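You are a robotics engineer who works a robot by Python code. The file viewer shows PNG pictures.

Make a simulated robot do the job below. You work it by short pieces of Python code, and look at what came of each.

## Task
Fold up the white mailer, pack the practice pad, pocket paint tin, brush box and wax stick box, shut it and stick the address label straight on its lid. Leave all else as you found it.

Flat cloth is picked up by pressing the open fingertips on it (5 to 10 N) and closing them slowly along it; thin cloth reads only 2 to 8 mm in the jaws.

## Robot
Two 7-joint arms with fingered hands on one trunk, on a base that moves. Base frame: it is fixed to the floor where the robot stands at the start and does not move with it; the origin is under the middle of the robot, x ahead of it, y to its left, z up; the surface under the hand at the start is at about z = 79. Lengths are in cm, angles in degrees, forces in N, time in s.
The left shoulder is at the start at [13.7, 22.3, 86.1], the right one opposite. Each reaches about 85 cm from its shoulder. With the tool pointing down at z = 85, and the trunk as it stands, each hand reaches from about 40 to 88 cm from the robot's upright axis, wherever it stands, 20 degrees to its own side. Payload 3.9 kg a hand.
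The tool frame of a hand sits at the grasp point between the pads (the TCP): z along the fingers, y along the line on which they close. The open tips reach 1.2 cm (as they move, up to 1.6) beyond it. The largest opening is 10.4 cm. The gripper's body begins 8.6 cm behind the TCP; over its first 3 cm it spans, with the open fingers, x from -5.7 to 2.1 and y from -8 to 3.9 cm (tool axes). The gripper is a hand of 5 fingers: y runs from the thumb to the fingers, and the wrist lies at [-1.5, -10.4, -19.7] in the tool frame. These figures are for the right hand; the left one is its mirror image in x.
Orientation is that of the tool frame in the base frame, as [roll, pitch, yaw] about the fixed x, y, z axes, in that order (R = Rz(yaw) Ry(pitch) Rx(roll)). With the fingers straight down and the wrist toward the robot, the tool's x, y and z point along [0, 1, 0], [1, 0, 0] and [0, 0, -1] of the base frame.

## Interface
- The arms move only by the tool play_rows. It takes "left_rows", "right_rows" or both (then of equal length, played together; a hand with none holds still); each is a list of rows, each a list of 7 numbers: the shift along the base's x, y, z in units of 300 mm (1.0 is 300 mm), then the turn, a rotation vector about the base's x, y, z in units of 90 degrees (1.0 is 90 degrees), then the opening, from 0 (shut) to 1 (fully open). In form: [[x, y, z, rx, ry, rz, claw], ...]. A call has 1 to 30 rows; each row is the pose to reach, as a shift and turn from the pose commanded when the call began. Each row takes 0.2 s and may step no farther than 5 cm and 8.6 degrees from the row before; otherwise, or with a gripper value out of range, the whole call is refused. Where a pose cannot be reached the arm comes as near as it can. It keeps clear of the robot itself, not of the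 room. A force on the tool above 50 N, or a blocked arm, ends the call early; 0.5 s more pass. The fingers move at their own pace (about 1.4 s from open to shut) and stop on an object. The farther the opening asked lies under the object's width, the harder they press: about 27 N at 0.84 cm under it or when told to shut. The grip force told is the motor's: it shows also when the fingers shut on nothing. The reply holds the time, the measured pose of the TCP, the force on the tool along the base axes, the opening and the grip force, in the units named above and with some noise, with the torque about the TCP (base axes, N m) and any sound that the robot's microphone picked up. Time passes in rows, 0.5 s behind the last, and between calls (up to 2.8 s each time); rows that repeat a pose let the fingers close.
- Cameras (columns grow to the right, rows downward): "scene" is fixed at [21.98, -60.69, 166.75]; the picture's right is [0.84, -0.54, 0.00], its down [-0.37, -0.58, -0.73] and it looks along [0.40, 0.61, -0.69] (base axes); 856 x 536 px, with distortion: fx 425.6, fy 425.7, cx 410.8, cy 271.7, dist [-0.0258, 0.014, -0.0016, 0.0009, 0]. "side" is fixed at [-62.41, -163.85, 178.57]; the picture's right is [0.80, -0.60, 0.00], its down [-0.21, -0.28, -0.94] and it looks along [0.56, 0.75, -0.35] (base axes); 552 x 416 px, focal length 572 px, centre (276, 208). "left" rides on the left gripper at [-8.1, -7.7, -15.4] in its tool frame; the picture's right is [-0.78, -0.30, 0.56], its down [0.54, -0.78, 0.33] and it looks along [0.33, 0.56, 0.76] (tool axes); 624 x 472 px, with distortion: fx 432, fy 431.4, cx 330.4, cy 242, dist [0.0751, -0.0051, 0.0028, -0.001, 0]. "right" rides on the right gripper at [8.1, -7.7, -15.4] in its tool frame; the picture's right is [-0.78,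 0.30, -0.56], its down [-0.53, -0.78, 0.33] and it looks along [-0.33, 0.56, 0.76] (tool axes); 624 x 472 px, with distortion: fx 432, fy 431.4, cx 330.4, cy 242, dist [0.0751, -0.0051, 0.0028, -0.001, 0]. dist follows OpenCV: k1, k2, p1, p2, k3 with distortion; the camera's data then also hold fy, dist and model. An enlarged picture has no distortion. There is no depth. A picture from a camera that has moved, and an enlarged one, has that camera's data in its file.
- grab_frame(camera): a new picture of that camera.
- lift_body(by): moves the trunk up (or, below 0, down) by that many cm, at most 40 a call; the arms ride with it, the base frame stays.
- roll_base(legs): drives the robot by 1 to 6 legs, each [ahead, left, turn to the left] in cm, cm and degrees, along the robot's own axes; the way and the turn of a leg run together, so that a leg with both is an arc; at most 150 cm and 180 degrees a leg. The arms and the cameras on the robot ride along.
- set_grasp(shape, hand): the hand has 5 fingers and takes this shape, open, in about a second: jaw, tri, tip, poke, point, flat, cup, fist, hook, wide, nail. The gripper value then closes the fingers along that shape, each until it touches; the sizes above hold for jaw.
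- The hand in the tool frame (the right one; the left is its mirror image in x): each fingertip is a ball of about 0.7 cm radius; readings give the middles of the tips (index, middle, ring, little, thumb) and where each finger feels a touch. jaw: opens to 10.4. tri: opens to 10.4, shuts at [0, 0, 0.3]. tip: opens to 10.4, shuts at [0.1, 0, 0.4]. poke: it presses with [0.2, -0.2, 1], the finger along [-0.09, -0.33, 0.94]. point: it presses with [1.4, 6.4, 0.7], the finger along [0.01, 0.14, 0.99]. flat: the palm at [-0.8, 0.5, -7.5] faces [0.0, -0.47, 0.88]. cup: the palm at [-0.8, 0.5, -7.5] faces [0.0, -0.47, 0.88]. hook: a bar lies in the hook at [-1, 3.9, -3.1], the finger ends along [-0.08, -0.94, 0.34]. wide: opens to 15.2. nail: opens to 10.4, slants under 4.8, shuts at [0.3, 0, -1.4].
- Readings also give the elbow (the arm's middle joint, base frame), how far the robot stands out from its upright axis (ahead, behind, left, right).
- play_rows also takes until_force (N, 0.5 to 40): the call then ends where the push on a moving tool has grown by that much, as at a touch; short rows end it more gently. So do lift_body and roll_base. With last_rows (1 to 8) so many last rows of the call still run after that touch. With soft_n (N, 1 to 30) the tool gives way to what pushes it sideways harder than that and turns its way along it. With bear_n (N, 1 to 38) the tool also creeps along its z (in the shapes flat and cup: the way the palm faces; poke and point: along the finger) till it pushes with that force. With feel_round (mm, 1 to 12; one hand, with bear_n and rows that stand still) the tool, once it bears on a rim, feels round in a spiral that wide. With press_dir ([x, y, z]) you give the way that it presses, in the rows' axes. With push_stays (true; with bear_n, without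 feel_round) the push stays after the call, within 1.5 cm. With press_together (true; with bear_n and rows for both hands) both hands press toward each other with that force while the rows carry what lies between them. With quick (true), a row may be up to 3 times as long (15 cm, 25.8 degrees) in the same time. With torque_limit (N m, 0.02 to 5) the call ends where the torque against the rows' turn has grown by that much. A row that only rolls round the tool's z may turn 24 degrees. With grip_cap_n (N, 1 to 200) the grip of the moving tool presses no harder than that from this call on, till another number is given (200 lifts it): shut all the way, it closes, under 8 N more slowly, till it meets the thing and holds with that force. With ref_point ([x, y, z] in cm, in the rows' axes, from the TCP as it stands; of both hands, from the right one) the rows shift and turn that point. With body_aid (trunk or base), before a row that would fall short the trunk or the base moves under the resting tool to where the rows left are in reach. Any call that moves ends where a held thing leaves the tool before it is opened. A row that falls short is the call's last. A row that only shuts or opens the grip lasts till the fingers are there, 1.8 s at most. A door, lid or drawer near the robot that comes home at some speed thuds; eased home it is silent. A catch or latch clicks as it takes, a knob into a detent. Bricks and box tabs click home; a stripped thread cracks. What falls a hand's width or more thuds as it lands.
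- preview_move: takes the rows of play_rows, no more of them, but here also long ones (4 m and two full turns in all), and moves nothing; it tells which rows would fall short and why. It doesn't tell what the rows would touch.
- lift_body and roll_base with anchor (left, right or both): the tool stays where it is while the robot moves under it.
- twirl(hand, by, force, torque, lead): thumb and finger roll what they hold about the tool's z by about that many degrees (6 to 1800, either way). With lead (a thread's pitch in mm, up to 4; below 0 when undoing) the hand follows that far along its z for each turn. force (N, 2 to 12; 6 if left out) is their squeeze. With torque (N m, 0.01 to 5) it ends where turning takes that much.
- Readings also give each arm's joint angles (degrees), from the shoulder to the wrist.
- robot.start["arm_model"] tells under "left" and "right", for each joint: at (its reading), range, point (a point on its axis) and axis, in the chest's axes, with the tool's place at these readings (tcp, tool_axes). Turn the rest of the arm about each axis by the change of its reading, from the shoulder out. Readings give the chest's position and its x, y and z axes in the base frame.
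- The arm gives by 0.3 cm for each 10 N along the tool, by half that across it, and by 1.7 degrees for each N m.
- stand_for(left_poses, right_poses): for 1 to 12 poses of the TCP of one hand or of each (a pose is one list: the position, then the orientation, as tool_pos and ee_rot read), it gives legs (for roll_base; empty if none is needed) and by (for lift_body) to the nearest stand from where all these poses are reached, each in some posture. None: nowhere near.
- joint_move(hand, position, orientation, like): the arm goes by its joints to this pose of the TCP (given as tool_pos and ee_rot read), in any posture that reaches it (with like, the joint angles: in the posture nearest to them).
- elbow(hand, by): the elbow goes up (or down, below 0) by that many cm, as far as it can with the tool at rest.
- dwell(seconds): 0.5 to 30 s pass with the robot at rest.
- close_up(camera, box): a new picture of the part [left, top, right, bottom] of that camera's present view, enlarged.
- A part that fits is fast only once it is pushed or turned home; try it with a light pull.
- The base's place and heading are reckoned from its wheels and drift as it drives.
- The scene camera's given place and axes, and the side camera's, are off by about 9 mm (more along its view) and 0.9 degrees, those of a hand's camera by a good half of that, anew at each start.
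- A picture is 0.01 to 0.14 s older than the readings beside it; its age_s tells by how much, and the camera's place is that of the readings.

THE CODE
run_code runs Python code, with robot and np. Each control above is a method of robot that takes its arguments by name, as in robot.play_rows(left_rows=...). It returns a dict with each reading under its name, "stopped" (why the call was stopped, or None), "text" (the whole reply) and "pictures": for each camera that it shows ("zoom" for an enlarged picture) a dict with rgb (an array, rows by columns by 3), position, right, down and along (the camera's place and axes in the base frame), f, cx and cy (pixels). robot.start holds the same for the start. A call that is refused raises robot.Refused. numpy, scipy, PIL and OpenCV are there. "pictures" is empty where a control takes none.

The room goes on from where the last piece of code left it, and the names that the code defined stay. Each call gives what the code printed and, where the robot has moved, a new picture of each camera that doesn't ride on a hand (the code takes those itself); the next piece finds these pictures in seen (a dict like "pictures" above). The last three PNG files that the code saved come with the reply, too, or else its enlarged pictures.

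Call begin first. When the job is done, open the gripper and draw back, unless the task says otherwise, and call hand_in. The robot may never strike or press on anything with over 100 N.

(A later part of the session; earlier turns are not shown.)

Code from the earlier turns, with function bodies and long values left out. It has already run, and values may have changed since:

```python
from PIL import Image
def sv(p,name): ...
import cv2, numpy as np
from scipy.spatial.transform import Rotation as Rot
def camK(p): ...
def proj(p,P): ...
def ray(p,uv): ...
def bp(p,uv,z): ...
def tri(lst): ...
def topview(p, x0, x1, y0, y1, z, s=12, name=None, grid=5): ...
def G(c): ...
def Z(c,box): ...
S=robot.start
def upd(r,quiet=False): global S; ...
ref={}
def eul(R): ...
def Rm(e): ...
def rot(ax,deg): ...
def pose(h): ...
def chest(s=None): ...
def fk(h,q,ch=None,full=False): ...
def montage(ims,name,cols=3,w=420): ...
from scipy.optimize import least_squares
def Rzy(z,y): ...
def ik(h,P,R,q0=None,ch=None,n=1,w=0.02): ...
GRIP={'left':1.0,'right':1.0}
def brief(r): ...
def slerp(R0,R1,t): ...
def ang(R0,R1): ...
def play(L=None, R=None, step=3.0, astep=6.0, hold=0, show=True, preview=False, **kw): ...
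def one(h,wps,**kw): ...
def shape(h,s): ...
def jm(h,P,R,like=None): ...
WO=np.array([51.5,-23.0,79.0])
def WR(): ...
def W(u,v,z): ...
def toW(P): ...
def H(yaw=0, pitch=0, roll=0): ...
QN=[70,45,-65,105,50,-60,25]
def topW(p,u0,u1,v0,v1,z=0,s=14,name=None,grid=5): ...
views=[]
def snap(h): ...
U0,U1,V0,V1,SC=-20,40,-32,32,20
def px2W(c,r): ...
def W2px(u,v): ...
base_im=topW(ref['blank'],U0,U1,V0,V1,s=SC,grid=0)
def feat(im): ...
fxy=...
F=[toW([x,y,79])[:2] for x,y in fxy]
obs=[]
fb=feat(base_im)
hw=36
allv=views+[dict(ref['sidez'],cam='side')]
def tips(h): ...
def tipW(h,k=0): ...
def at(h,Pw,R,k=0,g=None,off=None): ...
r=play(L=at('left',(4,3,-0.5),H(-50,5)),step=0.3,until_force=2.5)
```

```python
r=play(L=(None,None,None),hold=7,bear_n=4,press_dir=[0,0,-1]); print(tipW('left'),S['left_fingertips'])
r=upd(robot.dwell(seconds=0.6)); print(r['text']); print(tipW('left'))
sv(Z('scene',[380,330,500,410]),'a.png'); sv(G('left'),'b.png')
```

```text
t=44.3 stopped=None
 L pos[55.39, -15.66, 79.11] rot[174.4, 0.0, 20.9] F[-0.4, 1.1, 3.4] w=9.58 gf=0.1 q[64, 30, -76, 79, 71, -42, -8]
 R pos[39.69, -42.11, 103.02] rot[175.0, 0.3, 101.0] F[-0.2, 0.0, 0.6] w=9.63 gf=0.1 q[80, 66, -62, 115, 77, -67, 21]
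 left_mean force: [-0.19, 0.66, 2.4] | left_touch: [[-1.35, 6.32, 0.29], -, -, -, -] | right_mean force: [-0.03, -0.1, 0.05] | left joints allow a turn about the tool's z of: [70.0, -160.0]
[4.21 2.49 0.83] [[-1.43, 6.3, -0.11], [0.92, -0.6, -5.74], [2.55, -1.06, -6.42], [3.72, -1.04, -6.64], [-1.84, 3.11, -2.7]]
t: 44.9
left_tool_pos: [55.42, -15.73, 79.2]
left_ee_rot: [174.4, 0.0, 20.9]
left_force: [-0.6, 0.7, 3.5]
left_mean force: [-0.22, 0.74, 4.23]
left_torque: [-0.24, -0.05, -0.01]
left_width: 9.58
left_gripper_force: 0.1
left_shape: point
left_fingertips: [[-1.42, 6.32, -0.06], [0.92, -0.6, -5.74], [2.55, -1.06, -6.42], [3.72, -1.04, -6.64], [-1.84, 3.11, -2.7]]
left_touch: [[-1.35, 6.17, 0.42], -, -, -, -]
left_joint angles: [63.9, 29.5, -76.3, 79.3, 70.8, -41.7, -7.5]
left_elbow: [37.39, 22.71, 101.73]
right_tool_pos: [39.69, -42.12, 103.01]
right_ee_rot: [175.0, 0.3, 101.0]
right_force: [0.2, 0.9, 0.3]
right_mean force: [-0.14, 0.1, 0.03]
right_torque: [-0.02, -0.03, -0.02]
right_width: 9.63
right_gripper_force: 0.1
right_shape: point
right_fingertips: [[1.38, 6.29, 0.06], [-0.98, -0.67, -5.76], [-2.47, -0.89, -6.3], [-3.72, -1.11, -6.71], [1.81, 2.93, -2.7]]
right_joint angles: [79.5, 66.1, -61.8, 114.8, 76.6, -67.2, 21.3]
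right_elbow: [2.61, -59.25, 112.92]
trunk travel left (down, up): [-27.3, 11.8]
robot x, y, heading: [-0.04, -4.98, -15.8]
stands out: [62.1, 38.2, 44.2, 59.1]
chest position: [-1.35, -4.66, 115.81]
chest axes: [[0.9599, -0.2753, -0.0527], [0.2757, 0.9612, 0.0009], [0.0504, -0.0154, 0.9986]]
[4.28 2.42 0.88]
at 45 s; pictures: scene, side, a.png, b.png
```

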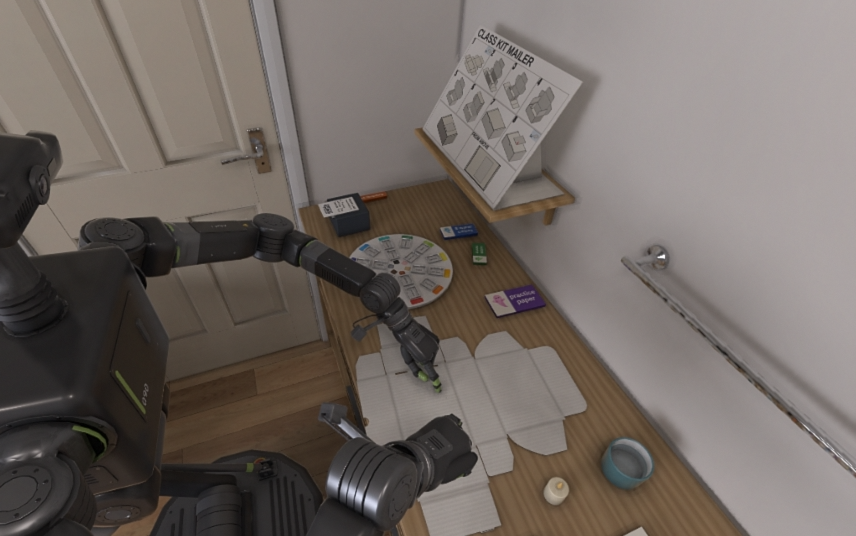

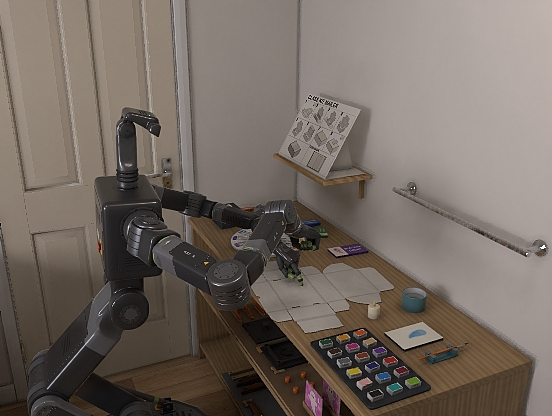

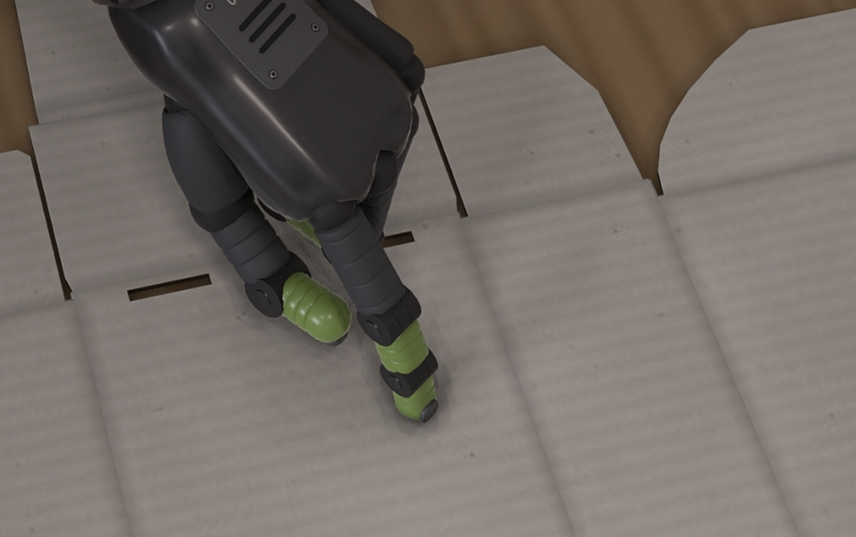

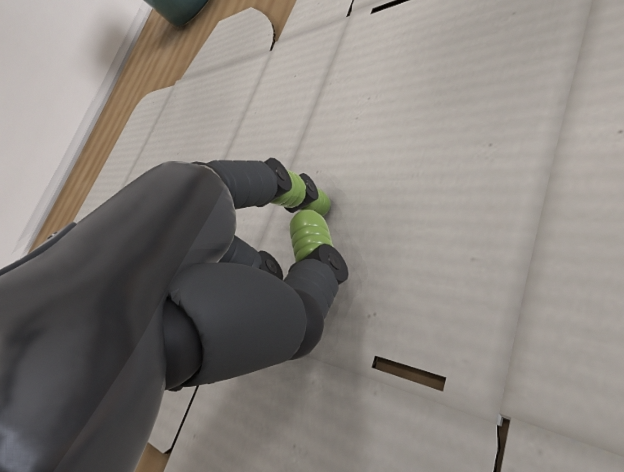

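```python
cams=['left','right','scene','side']
def corr(p,x):
    K,d,R,t=camK(p); q=dict(p)
    Rn=Rot.from_rotvec(np.radians(x[:3])).as_matrix()@R
    q['right'],q['down'],q['along']=Rn; q['position']=t+x[3:]@R
    return q
def res(x):
    C={c:x[6*i:6*i+6] for i,c in enumerate(cams)}; Pf=x[24:].reshape(-1,2)
    vs=[corr(v,C[v['cam']]) for v in allv]; o=[]
    for vi,k,uv in obs:
        v=vs[vi]; P=W(*Pf[k],0.28); dist=np.linalg.norm(P-v['position'])
        o+=list((proj(v,P)[0]-uv)/v['f']*dist/0.12)
    for i,c in enumerate(cams):
        s=0.55 if i<2 else 1.0
        o+=list(C[c][:3]/(0.6*s))+list(C[c][3:]/(0.6*s))
    return np.array(o)
x0=np.r_[np.zeros(24),(np.array(F)+[1.2,-2.2]).ravel()]
sol=least_squares(res,x0,loss='soft_l1')
CC={c:sol.x[6*i:6*i+6] for i,c in enumerate(cams)}; print(CC, np.median(np.abs(sol.fun[:-24]))*0.12, np.abs(sol.fun[:-24]).max()*.12)
PF=sol.x[24:].reshape(-1,2)
def G(c):
    p=corr(robot.grab_frame(camera=c)['pictures'][c],CC[c]); p['cam']=c; return p
def Z(c,box):
    p=corr(robot.close_up(camera=c,box=[int(b) for b in box])['pictures']['zoom'],CC[c]); p['cam']=c; return p
refc={k:corr(v,CC['side' if k.startswith('side') else 'scene']) for k,v in ref.items() if not k.startswith('sh')}
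topW(refc['blank'],-16,38,-29,29,z=0.28,s=20,name='a.png',grid=2)
p=Z('scene',[380,330,500,410]); print(proj(p,tips('left')[[0,4]]))
```

```text
{'left': array([ 0.02,  0.22,  0.52,  0.07,  0.01, -0.19]), 'right': array([ 0.22,  0.29, -0.01,  0.19, -0.27, -0.88]), 'scene': array([ 0.69, -0.75,  0.63,  0.12,  0.24,  0.17]), 'side': array([-0.1 , -0.54,  0.01, -0.64, -0.31,  0.14])} 0.023425265977436965 0.7153118326796312
[[414.   398.57]
 [326.82 317.55]]
at 45 s; pictures: a.png
```

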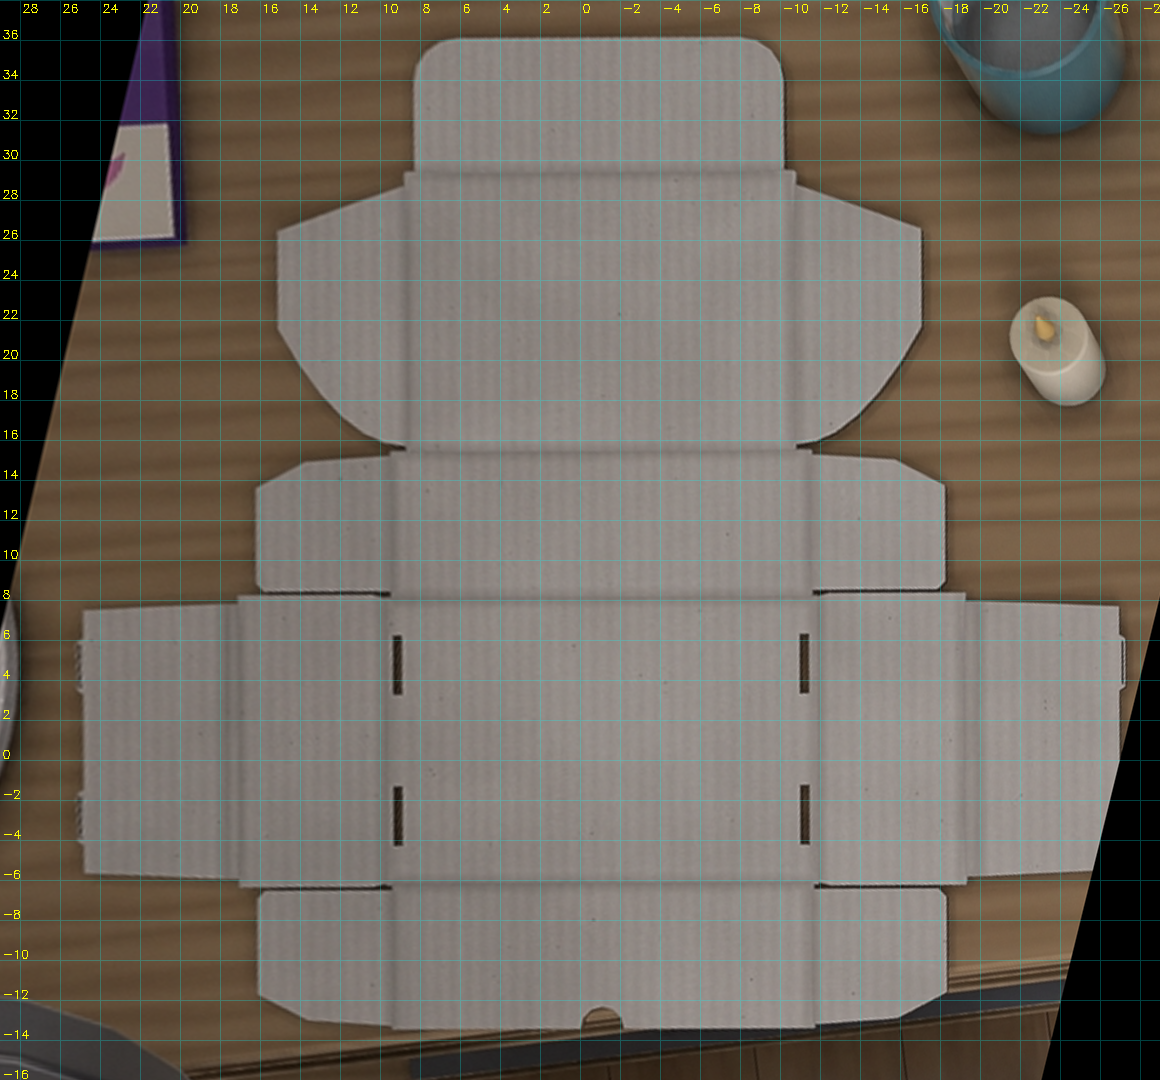

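```python
WO=W(1.0,-1.05,0.05); WA=-18.7; print(WO)
WO0,WA0=WO.copy(),WA
Pc=W(5,-22,33); cam=refc['scene']['position']; xd=(cam-Pc)/np.linalg.norm(cam-Pc)
fw=WR()@np.array([1,0.25,0]); fw-=xd*(fw@xd); fw/=np.linalg.norm(fw); sd=np.cross(xd,fw)
# forearm axis = .6y+.8z ; y x z = x
y=0.6*fw-0.8*sd; z=0.8*fw+0.6*sd; Rv=Rzy(z,y); print(Rv[:,0]@xd, ik('right',Pc,Rv))
play(R=(Pc,Rv),preview=True)
def toolview(p,h,x=1.2,s=22,rng=(-11,12,-20,3)):
    P,R=pose(h); y0,y1,z0,z1=rng
    Y=y0+(np.arange(int((y1-y0)*s))+.5)/s; Zz=z0+(np.arange(int((z1-z0)*s))+.5)/s
    ZZ,YY=np.meshgrid(Zz,Y,indexing='ij')
    uv=proj(p,np.c_[np.full(ZZ.size,x),YY.ravel(),ZZ.ravel()]@R.T+P).astype(np.float32)
    im=cv2.remap(p['rgb'],uv[:,0].reshape(ZZ.shape),uv[:,1].reshape(ZZ.shape),cv2.INTER_CUBIC)
    im=(255*(im/255.)**0.6).astype(np.uint8); ov=im.copy()
    for a in range(int(np.ceil(y0/2)*2),y1+1,2): c=int((a-y0)*s); cv2.line(ov,(c,0),(c,9999),(0,255,255),1); cv2.putText(im,str(a),(c+1,12),0,.4,(0,0,255),1); cv2.putText(ov,str(a),(c+1,12),0,.4,(0,0,255),1)
    for a in range(int(np.ceil(z0/2)*2),z1+1,2): c=int((a-z0)*s); cv2.line(ov,(0,c),(9999,c),(0,255,255),1); cv2.putText(im,str(a),(1,c-1),0,.4,(0,0,255),1); cv2.putText(ov,str(a),(1,c-1),0,.4,(0,0,255),1)
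    im=cv2.addWeighted(im,.75,ov,.25,0)
    for t in S[h+'_fingertips']: cv2.circle(im,(int((t[1]-y0)*s),int((t[2]-z0)*s)),2,(255,0,0),-1)
    return im
def ZP(c,P,half):
    p0=refc[c]; uv=proj(p0,P)[0]; Ww,Hh=(856,536) if c=='scene' else (552,416)
    hx=half*p0['f']/np.linalg.norm(np.array(P)-p0['position']); hy=hx*Hh/Ww
    x0=np.clip(uv[0]-hx,0,Ww-2*hx); y0=np.clip(uv[1]-hy,0,Hh-2*hy)
    return Z(c,[x0,y0,x0+2*hx,y0+2*hy])
```

```text
[ 52.1  -24.32  79.05]
1.0 [(array([ 35.81,  51.49, -40.96, 104.91, 117.01,  36.25,  41.18]), np.float64(39.092677982945816), array([  1.69, -54.61,  98.35]))]
every row is in reach
right fingertips at the last pose, as now bent (base frame): [[52.3, -52.7, 113.3], [45.7, -48.3, 108.3], [45.8, -48.1, 106.7], [46.0, -47.9, 105.5], [48.5, -51.0, 112.3]]
at 45 s; pictures: scene, side
```

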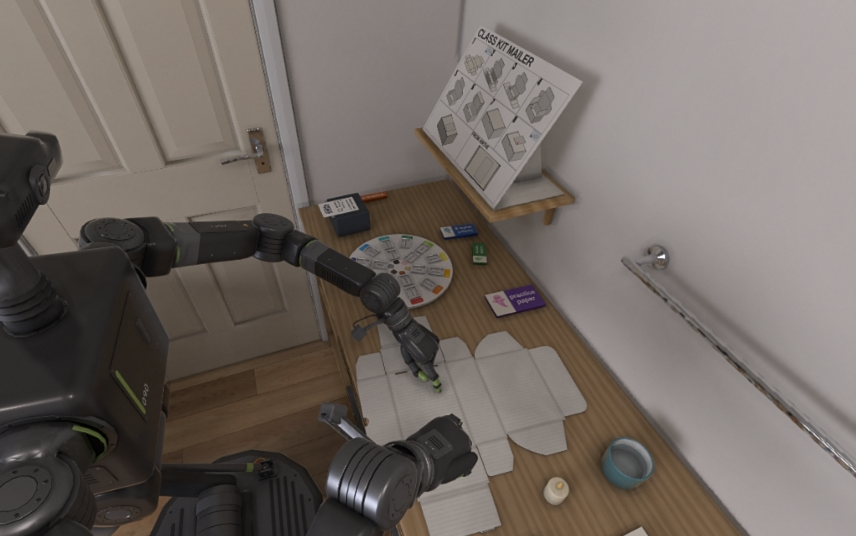

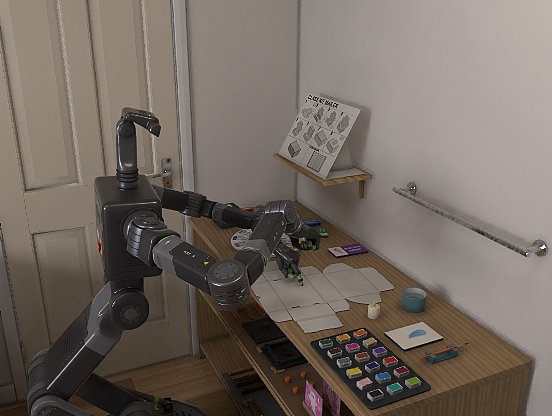

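```python
P,R=pose('left'); play(L=(P+[0,0,8],R),show=False)
Pc=W(8,-14,36); xd=(cam-Pc)/np.linalg.norm(cam-Pc)
fw=WR()@np.array([1,0.25,0]); fw-=xd*(fw@xd); fw/=np.linalg.norm(fw); sd=np.cross(xd,fw)
Rv=Rzy(0.8*fw+0.6*sd,0.6*fw-0.8*sd)
play(R=(Pc,Rv),hold=2)
ims=[];FT={}
for sh,g in [('point',1),('poke',1),('flat',1),('jaw',1),('jaw',.35),('jaw',0),('nail',.45),('nail',.2),('nail',0),('tip',0),('hook',1),('flat',0.0)]:
    if S['right_shape']!=sh: shape('right',sh)
    play(R=(None,None,g),hold=3,show=False)
    P,R=pose('right'); p=ZP('scene',P+R@[0,0,-8],24); im=toolview(p,'right'); cv2.putText(im,f'{sh} {g}',(250,490),0,.8,(255,0,0),2); ims.append(im); FT[sh,g]=S['right_fingertips']; print(sh,g,S['right_width'],S['right_fingertips'])
montage(ims[:6],'a.png',cols=3,w=506); montage(ims[6:],'b.png',cols=3,w=506)
```

```text
t=51.4 stopped=None
 L pos[55.43, -15.53, 87.01] rot[174.9, 0.0, 21.1] F[-0.1, 0.0, -0.5] w=0.0 gf=0.0 q[70, 32, -73, 86, 72, -51, -3]
 R pos[55.35, -40.11, 115.09] rot[-6.3, -53.0, -147.9] F[0.6, -1.1, -0.3] w=9.63 gf=0.1 q[29, -8, 4, 100, 18, -10, 91]
 left_mean force: [-0.01, 0.16, -0.32] | right_mean force: [-0.03, -0.08, -0.45] | right joints allow a turn about the tool's z of: [160.0, -320.0]
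point 1 9.63 [[1.38, 6.29, 0.06], [-0.98, -0.67, -5.76], [-2.47, -0.89, -6.3], [-3.72, -1.11, -6.71], [1.81, 2.93, -2.7]]
poke 1 0.0 [[0.15, -0.12, 0.29], [-0.98, -0.37, -4.64], [-2.53, -0.71, -5.51], [-3.7, -0.88, -6.05], [0.58, -0.25, -4.12]]
flat 1 0.0 [[1.06, 9.32, -2.12], [-1.11, 10.6, -2.0], [-3.29, 9.77, -2.4], [-5.45, 7.49, -3.61], [3.98, 5.7, -4.73]]
jaw 1 9.97 [[0.57, 5.89, 0.19], [-1.07, 5.99, 0.4], [-2.78, 5.97, -0.02], [-4.25, 5.68, -1.92], [0.01, -5.97, 0.08]]
jaw 0.35 3.53 [[0.62, 2.51, 0.41], [-1.1, 2.51, 0.41], [-2.68, 2.52, -0.04], [-4.2, 2.87, -1.22], [-0.02, -2.65, 0.33]]
jaw 0 0.0 [[0.63, 0.37, 0.46], [-1.15, 0.51, 0.39], [-2.66, 0.33, 0.0], [-4.34, 0.56, -1.17], [-0.26, 0.14, 0.06]]
nail 0.45 4.74 [[0.08, 3.04, -1.46], [-0.89, -0.4, -4.72], [-2.52, -0.82, -5.52], [-3.6, -0.78, -6.19], [0.06, -3.09, -1.41]]
nail 0.2 2.05 [[0.34, 1.74, -1.26], [-0.89, -0.4, -4.72], [-2.52, -0.82, -5.52], [-3.6, -0.78, -6.19], [0.17, -1.89, -1.46]]
nail 0 0.01 [[0.55, 0.33, -1.33], [-0.86, -0.37, -5.35], [-2.53, -0.7, -6.14], [-3.58, -0.7, -6.67], [0.28, -0.6, -1.48]]
tip 0 0.02 [[0.12, 0.36, 0.48], [-0.82, -0.27, -4.72], [-2.58, -0.68, -5.43], [-3.65, -0.8, -6.17], [0.05, -0.75, 0.3]]
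hook 1 3.99 [[0.76, 3.25, -1.69], [-0.99, 3.73, -0.97], [-2.81, 3.11, -1.55], [-4.61, 2.23, -3.04], [4.92, 4.84, -4.24]]
flat 0.0 0.0 [[1.18, 9.55, -2.45], [-1.06, 10.54, -1.89], [-3.22, 9.79, -2.42], [-5.53, 7.63, -3.69], [3.96, 5.56, -4.72]]
at 84 s; pictures: scene, side, a.png, b.png
```

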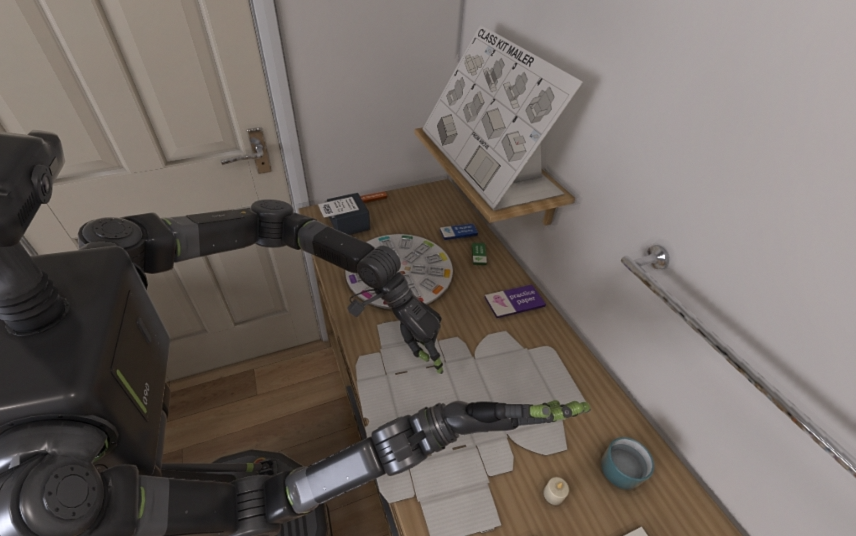

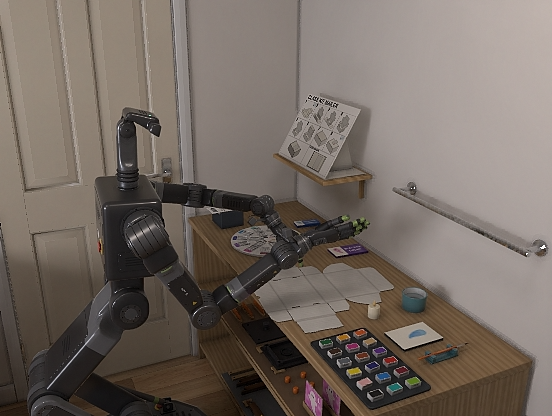

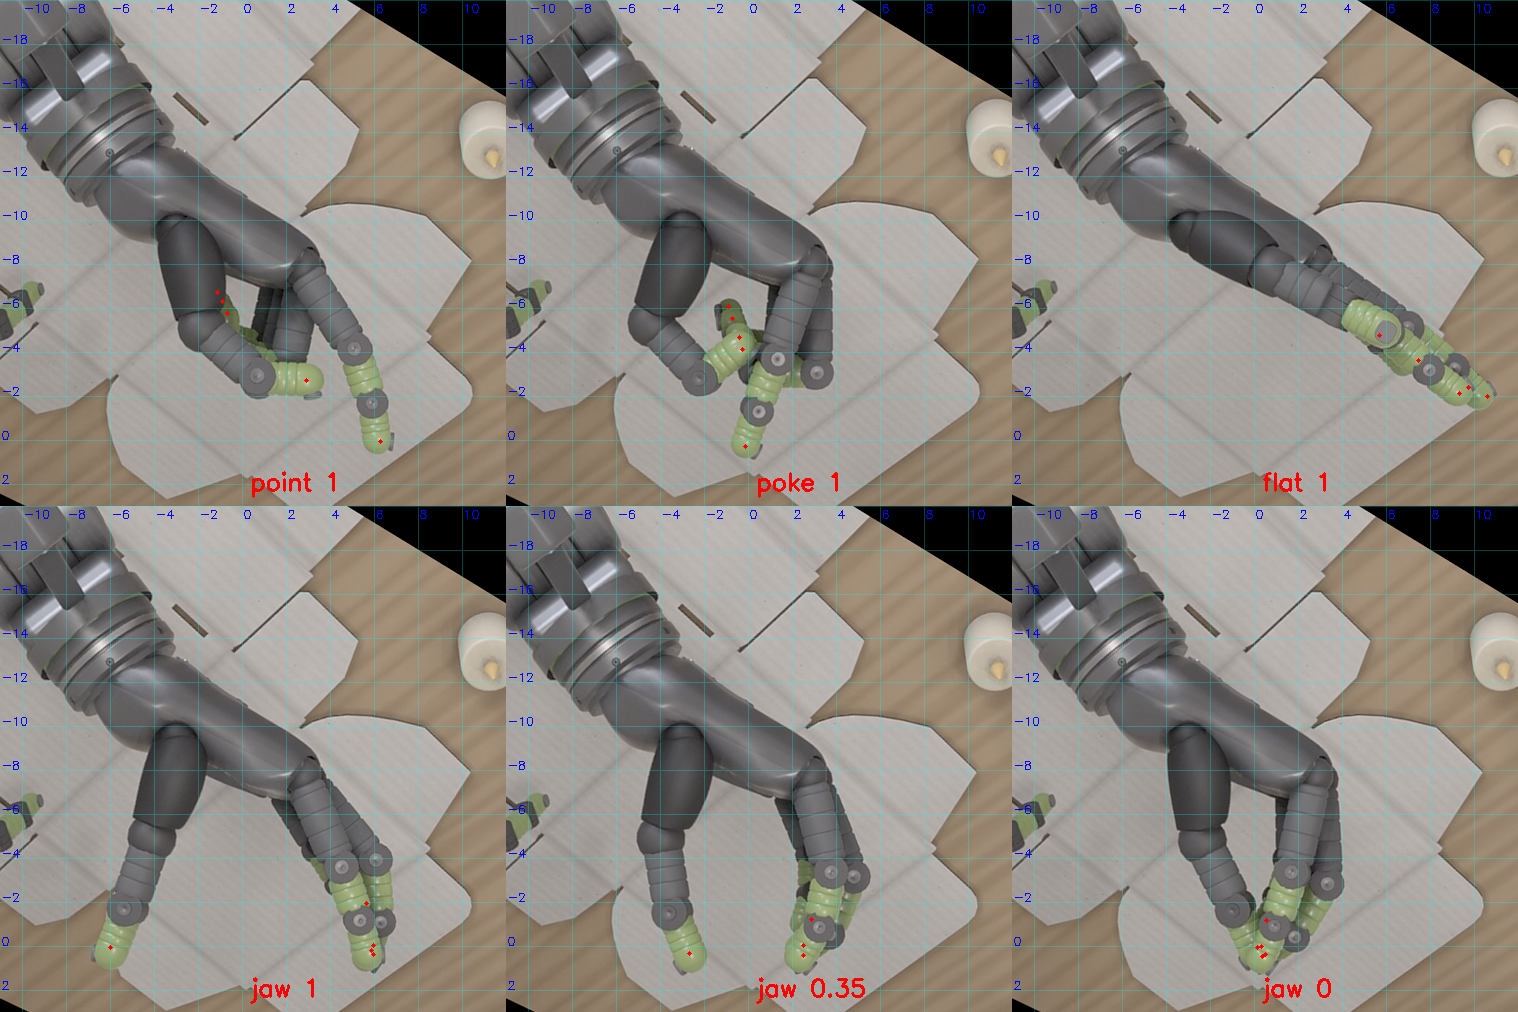

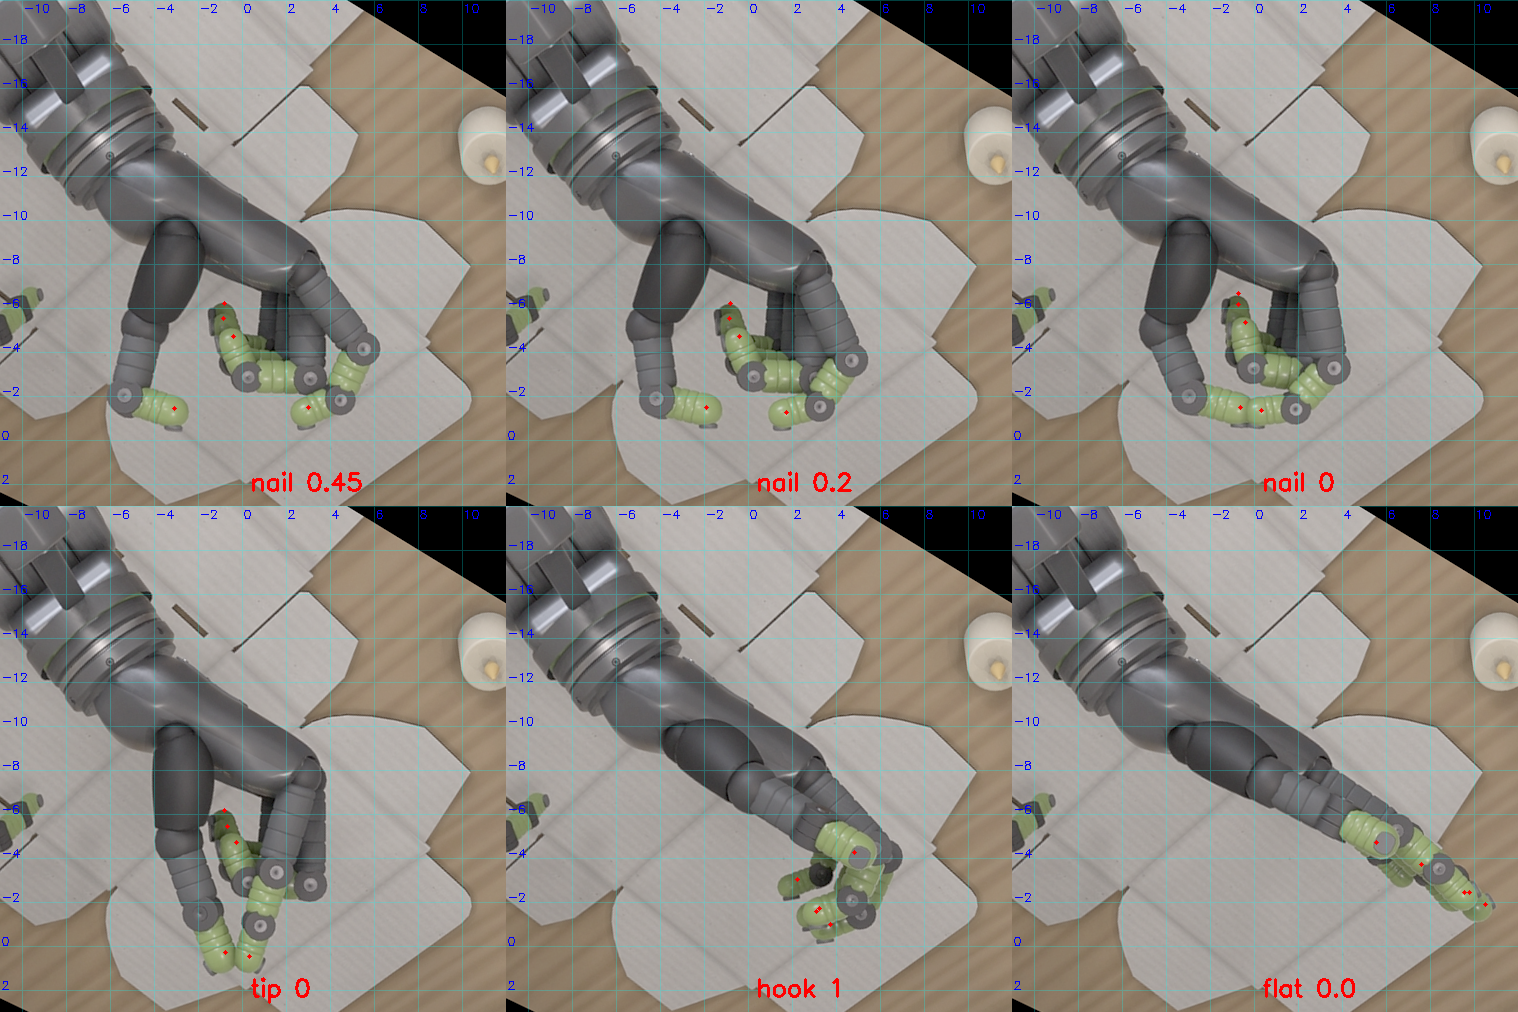

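```python
def mir(pts): return [(u,-v) for u,v in pts]
PAN={}
def addp(n,par,h0,ax,pts): PAN[n]=dict(par=par,h0=np.array([*h0,0.12]),ax=np.array(ax,float),pts=np.array([(u,v,0.12) for u,v in pts]))
addp('base',None,(0,0),(1,0,0),[(-7.1,-11),(7.1,-11),(7.1,11),(-7.1,11)])
addp('F','base',(-7.1,0),(0,1,0),[(-7.1,-10.55),(-7.1,10.55),(-14.4,10.55),(-14.4,-10.55)])
addp('B','base',(7.1,0),(0,-1,0),[(7.1,-10.55),(7.1,10.55),(14.4,10.55),(14.4,-10.55)])
addp('lid','B',(14.4,0),(0,-1,0),[(14.4,-9.75),(14.4,9.75),(28.3,9.75),(28.3,-9.75)])
addp('tuck','lid',(28.3,0),(0,-1,0),[(28.3,-9.25),(28.3,9.25),(33.1,9.25),(34.5,8.65),(35.1,7.25),(35.1,-7.25),(34.5,-8.65),(33.1,-9.25)])
for s,sg in (('L',1),('R',-1)):
    f=(lambda p:p) if sg>0 else mir; ax=(sg,0,0)
    addp('eF'+s,'F',(0,sg*10.55),ax,f([(-7.5,10.55),(-7.5,16.8),(-7.9,17.2),(-12.6,17.2),(-13.9,14.8),(-14.2,10.55)]))
    addp('eB'+s,'B',(0,sg*10.55),ax,f([(7.5,10.55),(7.5,16.8),(7.9,17.2),(12.6,17.2),(13.9,14.8),(14.2,10.55)]))
    addp('w'+s,'lid',(0,sg*9.7),ax,f([(14.7,9.7),(14.9,10.8),(15.5,11.9),(16.5,13.0),(18.3,14.6),(20.6,16.1),(25.5,16.1),(27.7,9.7)]))
    addp('o'+s,'base',(0,sg*11),ax,f([(-7.3,11),(7.3,11),(7.3,18.15),(-7.3,18.15)]))
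    addp('s'+s,'o'+s,(0,sg*18.15),ax,f([(-6.9,18.15),(6.9,18.15),(6.9,18.9),(-6.9,18.9)]))
    addp('i'+s,'s'+s,(0,sg*18.9),ax,f([(-6.9,18.9),(6.9,18.9),(6.6,25.9),(-6.6,25.9)]))
ANG={n:0.0 for n in PAN}
def ptf(n,A=None):
    A={**ANG,**(A or {})}; p=PAN[n]
    if p['par'] is None: return np.eye(3),np.zeros(3)
    R,t=ptf(p['par'],A); Ri=rot(p['ax'],A[n]); return R@Ri,t+R@(p['h0']-Ri@p['h0'])
def ppt(n,u,v,off=0,A=None):
    R,t=ptf(n,A); return R@np.array([u,v,0.12+off])+t
def ppoly(n,A=None):
    R,t=ptf(n,A); return PAN[n]['pts']@R.T+t
def WB(Pw): return np.array(Pw)@WR().T+WO
def overlay(p,name=None,A=None,which=None,hands=(),gamma=1.0,scale=1):
    im=(255*(p['rgb']/255.)**gamma).astype(np.uint8)
    if scale!=1: im=cv2.resize(im,None,fx=scale,fy=scale,interpolation=cv2.INTER_CUBIC)
    for n in (which if which is not None else PAN):
        Q=ppoly(n,A); Q=np.vstack([np.linspace(Q[i],Q[(i+1)%len(Q)],6) for i in range(len(Q))]); uv=(proj(p,WB(Q))+.5)*scale-.5
        for a,b in zip(uv[:-1],uv[1:]):
            if a[0]>-2000 and b[0]>-2000: cv2.line(im,tuple((a*8).astype(int)),tuple((b*8).astype(int)),(255,0,0),1,cv2.LINE_AA,3)
    for h in hands:
        for c,r_ in zip(*hspheres(h)):
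            uv=proj(p,c)[0]*scale
            if uv[0]>-2000: cv2.circle(im,tuple(uv.astype(int)),int(scale*r_*p['f']/np.linalg.norm(c-p['position'])),(0,255,255),1)
    if name: Image.fromarray(im).save(name)
    return im
def chain(pts,rs,nm):
    o=[]
    for i in range(len(pts)-1):
        a,b=np.array(pts[i],float),np.array(pts[i+1],float); n=max(2,int(np.linalg.norm(b-a)/0.7))
        for t in np.linspace(0,1,n,endpoint=False): o.append((a+(b-a)*t,rs[i]+(rs[i+1]-rs[i])*t,f'{nm}{i}'))
    o.append((np.array(pts[-1],float),rs[-1],nm+'T')); return o
fr=[.95,.85,.75,.68]; tr=[1.5,1.15,.9,.72]
def curled(dz=0): return chain([(-1,2.9,-7.8),(-1,2.7,-3.1),(-1,0,-3.3+dz),(-1,-.6,-5.4)],fr,'mid')+chain([(-3,2.3,-8.1),(-2.8,2.1,-3.6),(-2.6,-.4,-4),(-2.5,-.8,-6)],fr,'ring')+chain([(-4.9,1.5,-8.5),(-4.5,1.4,-4),(-4,-.9,-4.4),(-3.7,-1,-6.5)],fr,'lit')
BODY=sum([chain([(x,-4.5,-11),(x,2-0.25*max(0,-1-x),-8.6)],[1.6,1.3],'palm') for x in (1,-0.8,-2.6,-4.5)],[])+chain([(-1.5,-5.6,-13),(-1.5,-7.1,-15.3),(-1.5,-10.4,-19.7)],[3.1,3.6,4.6],'wrist')+chain([(2,-7.2,-15.5),(8.5,-8.3,-16.5)],[1.2,1.2],'brk')+[(np.array([8.5,-8.3,-16.3]),2.6,'cam')]
def lerpk(g,keys):
    gs=[k[0] for k in keys]; A=np.array([k[1] for k in keys],float); return np.array([[np.interp(g,gs,A[:,i,j]) for j in range(3)] for i in range(A.shape[1])])
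def hmodel(sh,g=1):
    if sh=='point': o=chain([(1.2,2.7,-8),(1.3,5.1,-4.1),(1.35,5.9,-1.7),(1.4,6.28,0)],fr,'idx')+chain([(1,-3,-9.5),(1.5,-2,-5),(1.8,.7,-2.9),(1.85,2.95,-2.7)],tr,'thb')+curled()
    elif sh=='poke': o=chain([(1.1,2.7,-8),(.6,1.3,-3.7),(.35,.45,-1.3),(.15,-.12,.3)],fr,'idx')+chain([(1,-3,-9.5),(1,-4.4,-5.2),(.8,-2.1,-2.8),(.6,-.25,-4.1)],tr,'thb')+curled()
    elif sh=='flat': o=chain([(1.1,2.7,-8),(1.1,6.2,-5),(1.1,8,-3.2),(1.1,9.4,-2.2)],fr,'idx')+chain([(-1,2.9,-7.8),(-1,7,-5),(-1.1,9.2,-3.3),(-1.1,10.55,-1.95)],fr,'mid')+chain([(-3,2.3,-8.1),(-3.1,6.3,-5.3),(-3.2,8.4,-3.6),(-3.25,9.8,-2.4)],fr,'ring')+chain([(-4.9,1.5,-8.5),(-5.2,4.6,-6),(-5.4,6.3,-4.7),(-5.5,7.55,-3.65)],fr,'lit')+chain([(1.5,-3,-9.5),(3.3,.7,-7.8),(3.8,3.6,-5.8),(4,5.6,-4.7)],tr,'thb')
    elif sh in('jaw','tri','tip'):
        I=lerpk(g,[(0,[(1.1,2.7,-8),(.9,1.7,-3.3),(.75,.9,-.9),(.6,.55,.42)]),(.35,[(1.1,2.7,-8),(.9,3.7,-3.3),(.75,3.2,-.9),(.6,2.5,.4)]),(1,[(1.1,2.7,-8),(.9,4.5,-3.6),(.75,5.4,-1.1),(.6,5.9,.25)])])
        T=lerpk(g,[(0,[(1,-3,-9.5),(.6,-2.6,-4.8),(.3,-1.2,-1.5),(0,-.7,.3)]),(.35,[(1,-3,-9.5),(.6,-4.1,-4.9),(.3,-3.7,-1.5),(0,-2.65,.33)]),(1,[(1,-3,-9.5),(.6,-4,-4.9),(.3,-5.3,-1.7),(0,-5.97,.1)])])
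        o=chain(I,fr,'idx')+chain(T,tr,'thb')
        if sh=='tip': o+=curled()
        else:
            o+=chain(I+[(-2.1,.2,.2),(-1.9,1.3,.2),(-1.8,1,.3),(-1.7,0,0)],fr,'mid')
            if sh=='jaw': o+=chain(I+[(-4.1,-.4,-.1),(-3.8,.8,0),(-3.5,.6,0),(-3.3,0,-.4)],fr,'ring')+chain(I+[(-6,-1.2,-.5),(-5.5,-.3,-1),(-5.1,0,-1.4),(-4.8,.2,-1.7)],fr,'lit')
            else: o+=[s for s in curled() if not s[2].startswith('mid')]
    elif sh=='nail':
        I=lerpk(g,[(0,[(1.1,2.7,-8),(.8,3.7,-3.2),(.6,1.9,-1.4),(.5,.4,-1.35)]),(.45,[(1.1,2.7,-8),(.7,5.5,-4.1),(.3,4.5,-1.8),(.1,3,-1.45)])])
        T=lerpk(g,[(0,[(1,-3,-9.5),(.6,-4.3,-5),(.3,-2.9,-2),(.3,-.6,-1.45)]),(.45,[(1,-3,-9.5),(.6,-4.7,-5.1),(.3,-5.4,-2),(.1,-3.1,-1.4)])])
        o=chain(I,fr,'idx')+chain(T,tr,'thb')+curled()
    o=o+BODY
    return np.array([s[0] for s in o]),np.array([s[1] for s in o]),[s[2] for s in o]
def hspheres(h,P=None,R=None,sh=None,g=None,names=False):
    if P is None: P,R=pose(h)
    C,r_,nm=hmodel(sh or S[h+'_shape'],GRIP[h] if g is None else g)
    if h=='left': C=C*[-1,1,1]
    return (C@R.T+P,r_,nm) if names else (C@R.T+P,r_)
def polydist(Q,X):
    n=np.cross(Q[1]-Q[0],Q[2]-Q[1]); n/=np.linalg.norm(n); d=np.full(len(X),1e9); ins=np.ones(len(X),bool)
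    for i in range(len(Q)):
        a,b=Q[i],Q[(i+1)%len(Q)]; e=b-a; t=np.clip((X-a)@e/(e@e),0,1); d=np.minimum(d,np.linalg.norm(X-a-t[:,None]*e,axis=1)); ins&=(np.cross(e,X-a)@n>=0)
    return np.where(ins,np.abs((X-Q[0])@n),d)
EDGE=[W(-11.2,-18.9,0),W(-16.4,19.1,0)]
OBST=[('candle',W(18.5,-23.3,2.2),2.8),('cup',W(34.5,-21.5,3),5.0)]
def clear(h,wp,A=None,sh=None,lim=1.0,other=None,pr=True):
    g=wp[2] if len(wp)>2 else None
    C,r_,nm=hspheres(h,wp[0],wp[1],sh,g,True); X=toW(C); out=[]
    for n in PAN:
        d=polydist(ppoly(n,A),X)-r_-0.12; k=d.argmin()
        if d[k]<lim: out.append((n,nm[k],round(float(d[k]),1)))
    e=EDGE[1]-EDGE[0]; nn=np.array([e[1],-e[0],0]); nn/=np.linalg.norm(nn); a=-(C-EDGE[0])@nn; b=C[:,2]-WO0[2]
    d=np.where((a<0)&(b<0),np.maximum(a,b),np.hypot(np.maximum(a,0),np.maximum(b,0)))-r_; k=d.argmin()
    if d[k]<lim: out.append(('table',nm[k],round(float(d[k]),1)))
    for n,c,rr in OBST:
        d=np.linalg.norm(C-c,axis=1)-r_-rr; k=d.argmin()
        if d[k]<lim+2: out.append((n,nm[k],round(float(d[k]),1)))
    oh='left' if h=='right' else 'right'
    C2,r2,n2=hspheres(oh,names=True) if other is None else hspheres(oh,other[0],other[1],other[3] if len(other)>3 else None,other[2],True)
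    D=np.linalg.norm(C[:,None]-C2[None],axis=2)-r_[:,None]-r2[None]; i,j=np.unravel_index(D.argmin(),D.shape)
    if D[i,j]<lim+2: out.append(('hand:'+n2[j],nm[i],round(float(D[i,j]),1)))
    if pr: print(out)
    return out
TIP={'point':(1.4,6.28,0),'poke':(.15,-.12,.3),'flat':(-1.1,10.55,-1.95)}
def tp(h,Pw,R,sh='point',g=None,off=None):
    o=np.array(TIP[sh] if off is None else off,float)*([-1,1,1] if h=='left' else 1)
    return (W(*Pw)-R@o,R,g)
shape('right','point')
P=W(-6,-20,26); R=H(25,25); jm('right',P,R,like=ik('right',P,R,q0=QN)[0][0])
overlay(ZP('scene',W(5,0,5),26),'a.png',hands=['left'])
```

```text
t=88.6 stopped=None
 L pos[55.41, -15.74, 86.9] rot[175.0, 0.0, 21.1] F[-0.2, -0.1, -0.2] w=0.0 gf=0.0 q[70, 32, -73, 86, 72, -50, -3]
 R pos[40.04, -41.35, 105.14] rot[155.0, -0.3, 96.5] F[0.4, -1.1, -0.1] w=0.0 gf=0.0 q[61, 74, -48, 127, 57, -50, 36]
at 89 s; pictures: scene, side, a.png
```

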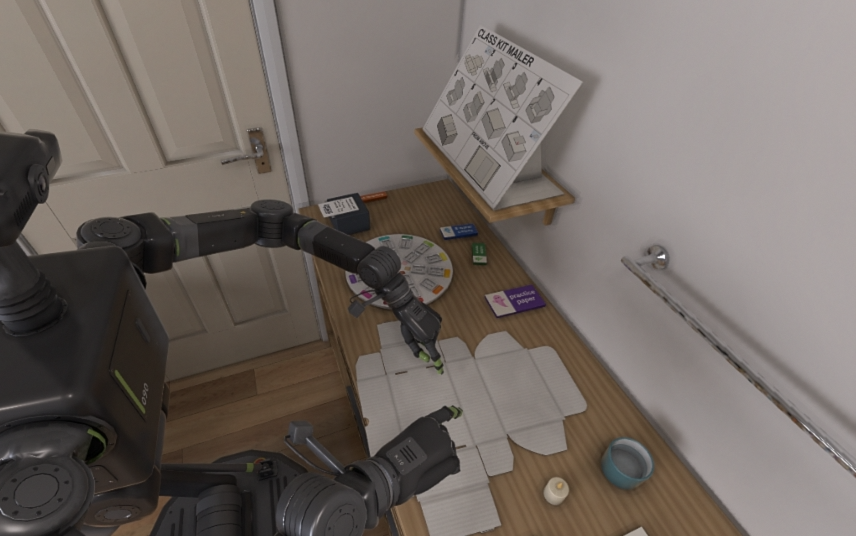

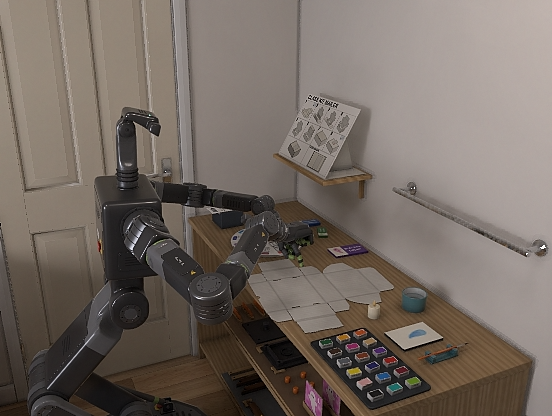

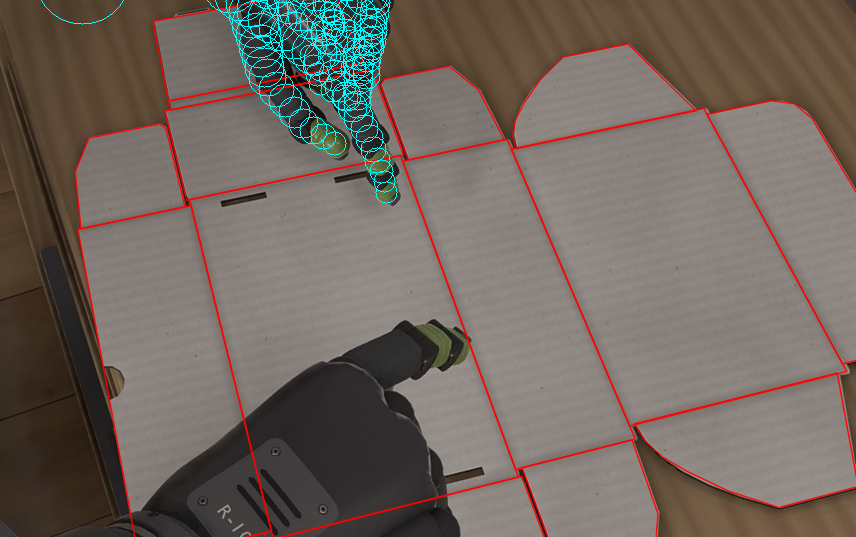

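```python
def arcF(th,r,v,off=0.85):
    t=np.radians(th); return np.array([-7.1-r*np.cos(t)-off*np.sin(t),v,0.12+r*np.sin(t)-off*np.cos(t)])
Lh=tp('left',(3.5,1.5,0.85),H(-80,0)); print(ik('left',Lh[0],Lh[1]))
Rr=H(22,50)
for th,r_ in [(0,6.9),(20,6.5),(45,6),(70,5.8),(90,5.8),(110,5.8),(130,5.8)]:
    wp=tp('right',arcF(th,r_,-7.5),Rr); print(th,end=' '); clear('right',wp,{'F':th},other=Lh); 
    if th in (0,90,130): print(ik('right',wp[0],wp[1]))
clear('left',Lh,{'F':130},lim=3)
```

```text
[(array([ 67.96,  10.17, -62.81,  42.18,  90.3 , -66.46, -63.63]), np.float64(33.173088136610744), array([ 38.22,  11.44, 102.94]))]
0 [('F', 'idx2', -0.3), ('table', 'idxT', 0.5)]
[(array([  0.94,  46.33, -58.21, 107.46, -90.15, -42.4 , 121.88]), np.float64(36.53959189903537), array([ -9.89, -48.8 ,  91.82]))]
20 [('F', 'idx2', -0.1)]
45 [('F', 'idxT', 0.0)]
70 [('F', 'idxT', 0.1)]
90 [('F', 'idxT', 0.0)]
[(array([-10.64,  28.85, -22.87, 114.38, -57.68, -11.6 ,  77.92]), np.float64(29.617015086287196), array([-12.9 , -40.24,  87.01]))]
110 [('F', 'idxT', 0.0)]
130 [('F', 'idxT', 0.1), ('table', 'thb1', 0.8)]
[(array([ -2.91,  29.05, -25.69, 107.45, -58.63, -11.32,  82.05]), np.float64(36.55217230369959), array([ -9.19, -41.32,  86.61]))]
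[('base', 'idxT', -0.1), ('B', 'idxT', 2.9), ('table', 'idxT', 0.2)]
at 89 s; pictures: none, as the robot has not moved
```

```python
def press(h,N=8,d=(0,0,-1),n=8,show=True):
    return one(h,(None,None,None),hold=n,bear_n=N,press_dir=[float(x) for x in d],push_stays=True,show=show)
play(L=[tp('left',(3.5,1.5,5),H(-80,0)),tp('left',(3.5,1.5,1.3),H(-80,0))],show=False)
press('left',8); print(tipW('left'))
wps=[tp('right',(-17,-7.5,12),H(22,40)),tp('right',(-17,-7.5,-1.6),Rr)]
play(R=wps,preview=True)
play(R=wps,hold=1); print(tipW('right'))
overlay(G('right'),'a.png',scale=1.4); overlay(ZP('side',W(-12,-7,0),14),'b.png')
```

```text
t=92.9 stopped=None
 L pos[58.18, -17.99, 79.7] rot[179.1, 0.5, -9.1] F[-0.7, 3.8, 9.2] w=0.0 gf=0.1 q[69, 11, -68, 42, 96, -64, -65]
 R pos[40.0, -41.34, 105.15] rot[154.9, -0.3, 96.4] F[0.5, 0.2, 0.8] w=0.0 gf=0.0 q[61, 74, -48, 127, 57, -50, 36]
 left_mean force: [-0.14, 1.43, 5.05] | left_touch: [[-1.51, 6.63, 0.5], -, -, -, -] | right_mean force: [-0.01, -0.19, -0.05] | left joints allow a turn about the tool's z of: [10.0, -160.0]
[3.46 1.43 0.76]
right hand would fall short: row 5, 6, 7, 8, 9, 10 (row 5: joint 4 at its end (1 is at the shoulder); short by 1.8 cm and 1.0 degrees; another posture of the arm reaches the last pose; with body_aid the robot looks for a place from which the rows are in reach)
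right fingertips at the last pose, as now bent (base frame): [[33.6, -26.0, 77.4], [24.9, -28.7, 75.7], [24.3, -30.4, 75.8], [24.1, -31.6, 76.1], [29.5, -25.9, 76.6]]
t=95.1 stopped=None
 L pos[58.13, -18.03, 79.72] rot[179.1, 0.5, -9.1] F[-0.4, 1.8, 7.7] w=9.6 gf=0.1 q[69, 11, -68, 42, 96, -64, -65]
 R pos[34.76, -34.91, 96.36] rot[147.9, 0.2, 95.0] F[0.5, -0.5, 0.1] w=0.0 gf=0.0 q[35, 75, -50, 143, 9, -46, 68]
 left_touch: [[-1.55, 6.67, 0.52], -, -, -, -] | right hand out of reach, approached as far as the arm can: row 5 (row 5: joint 4 at its end (1 is at the shoulder); short by 1.9 cm and 1.0 degrees) | right joints allow a turn about the tool's z of: [0.0, -30.0]
[ -8.67 -12.16  20.64]
at 95 s; pictures: scene, side, a.png, b.png
```

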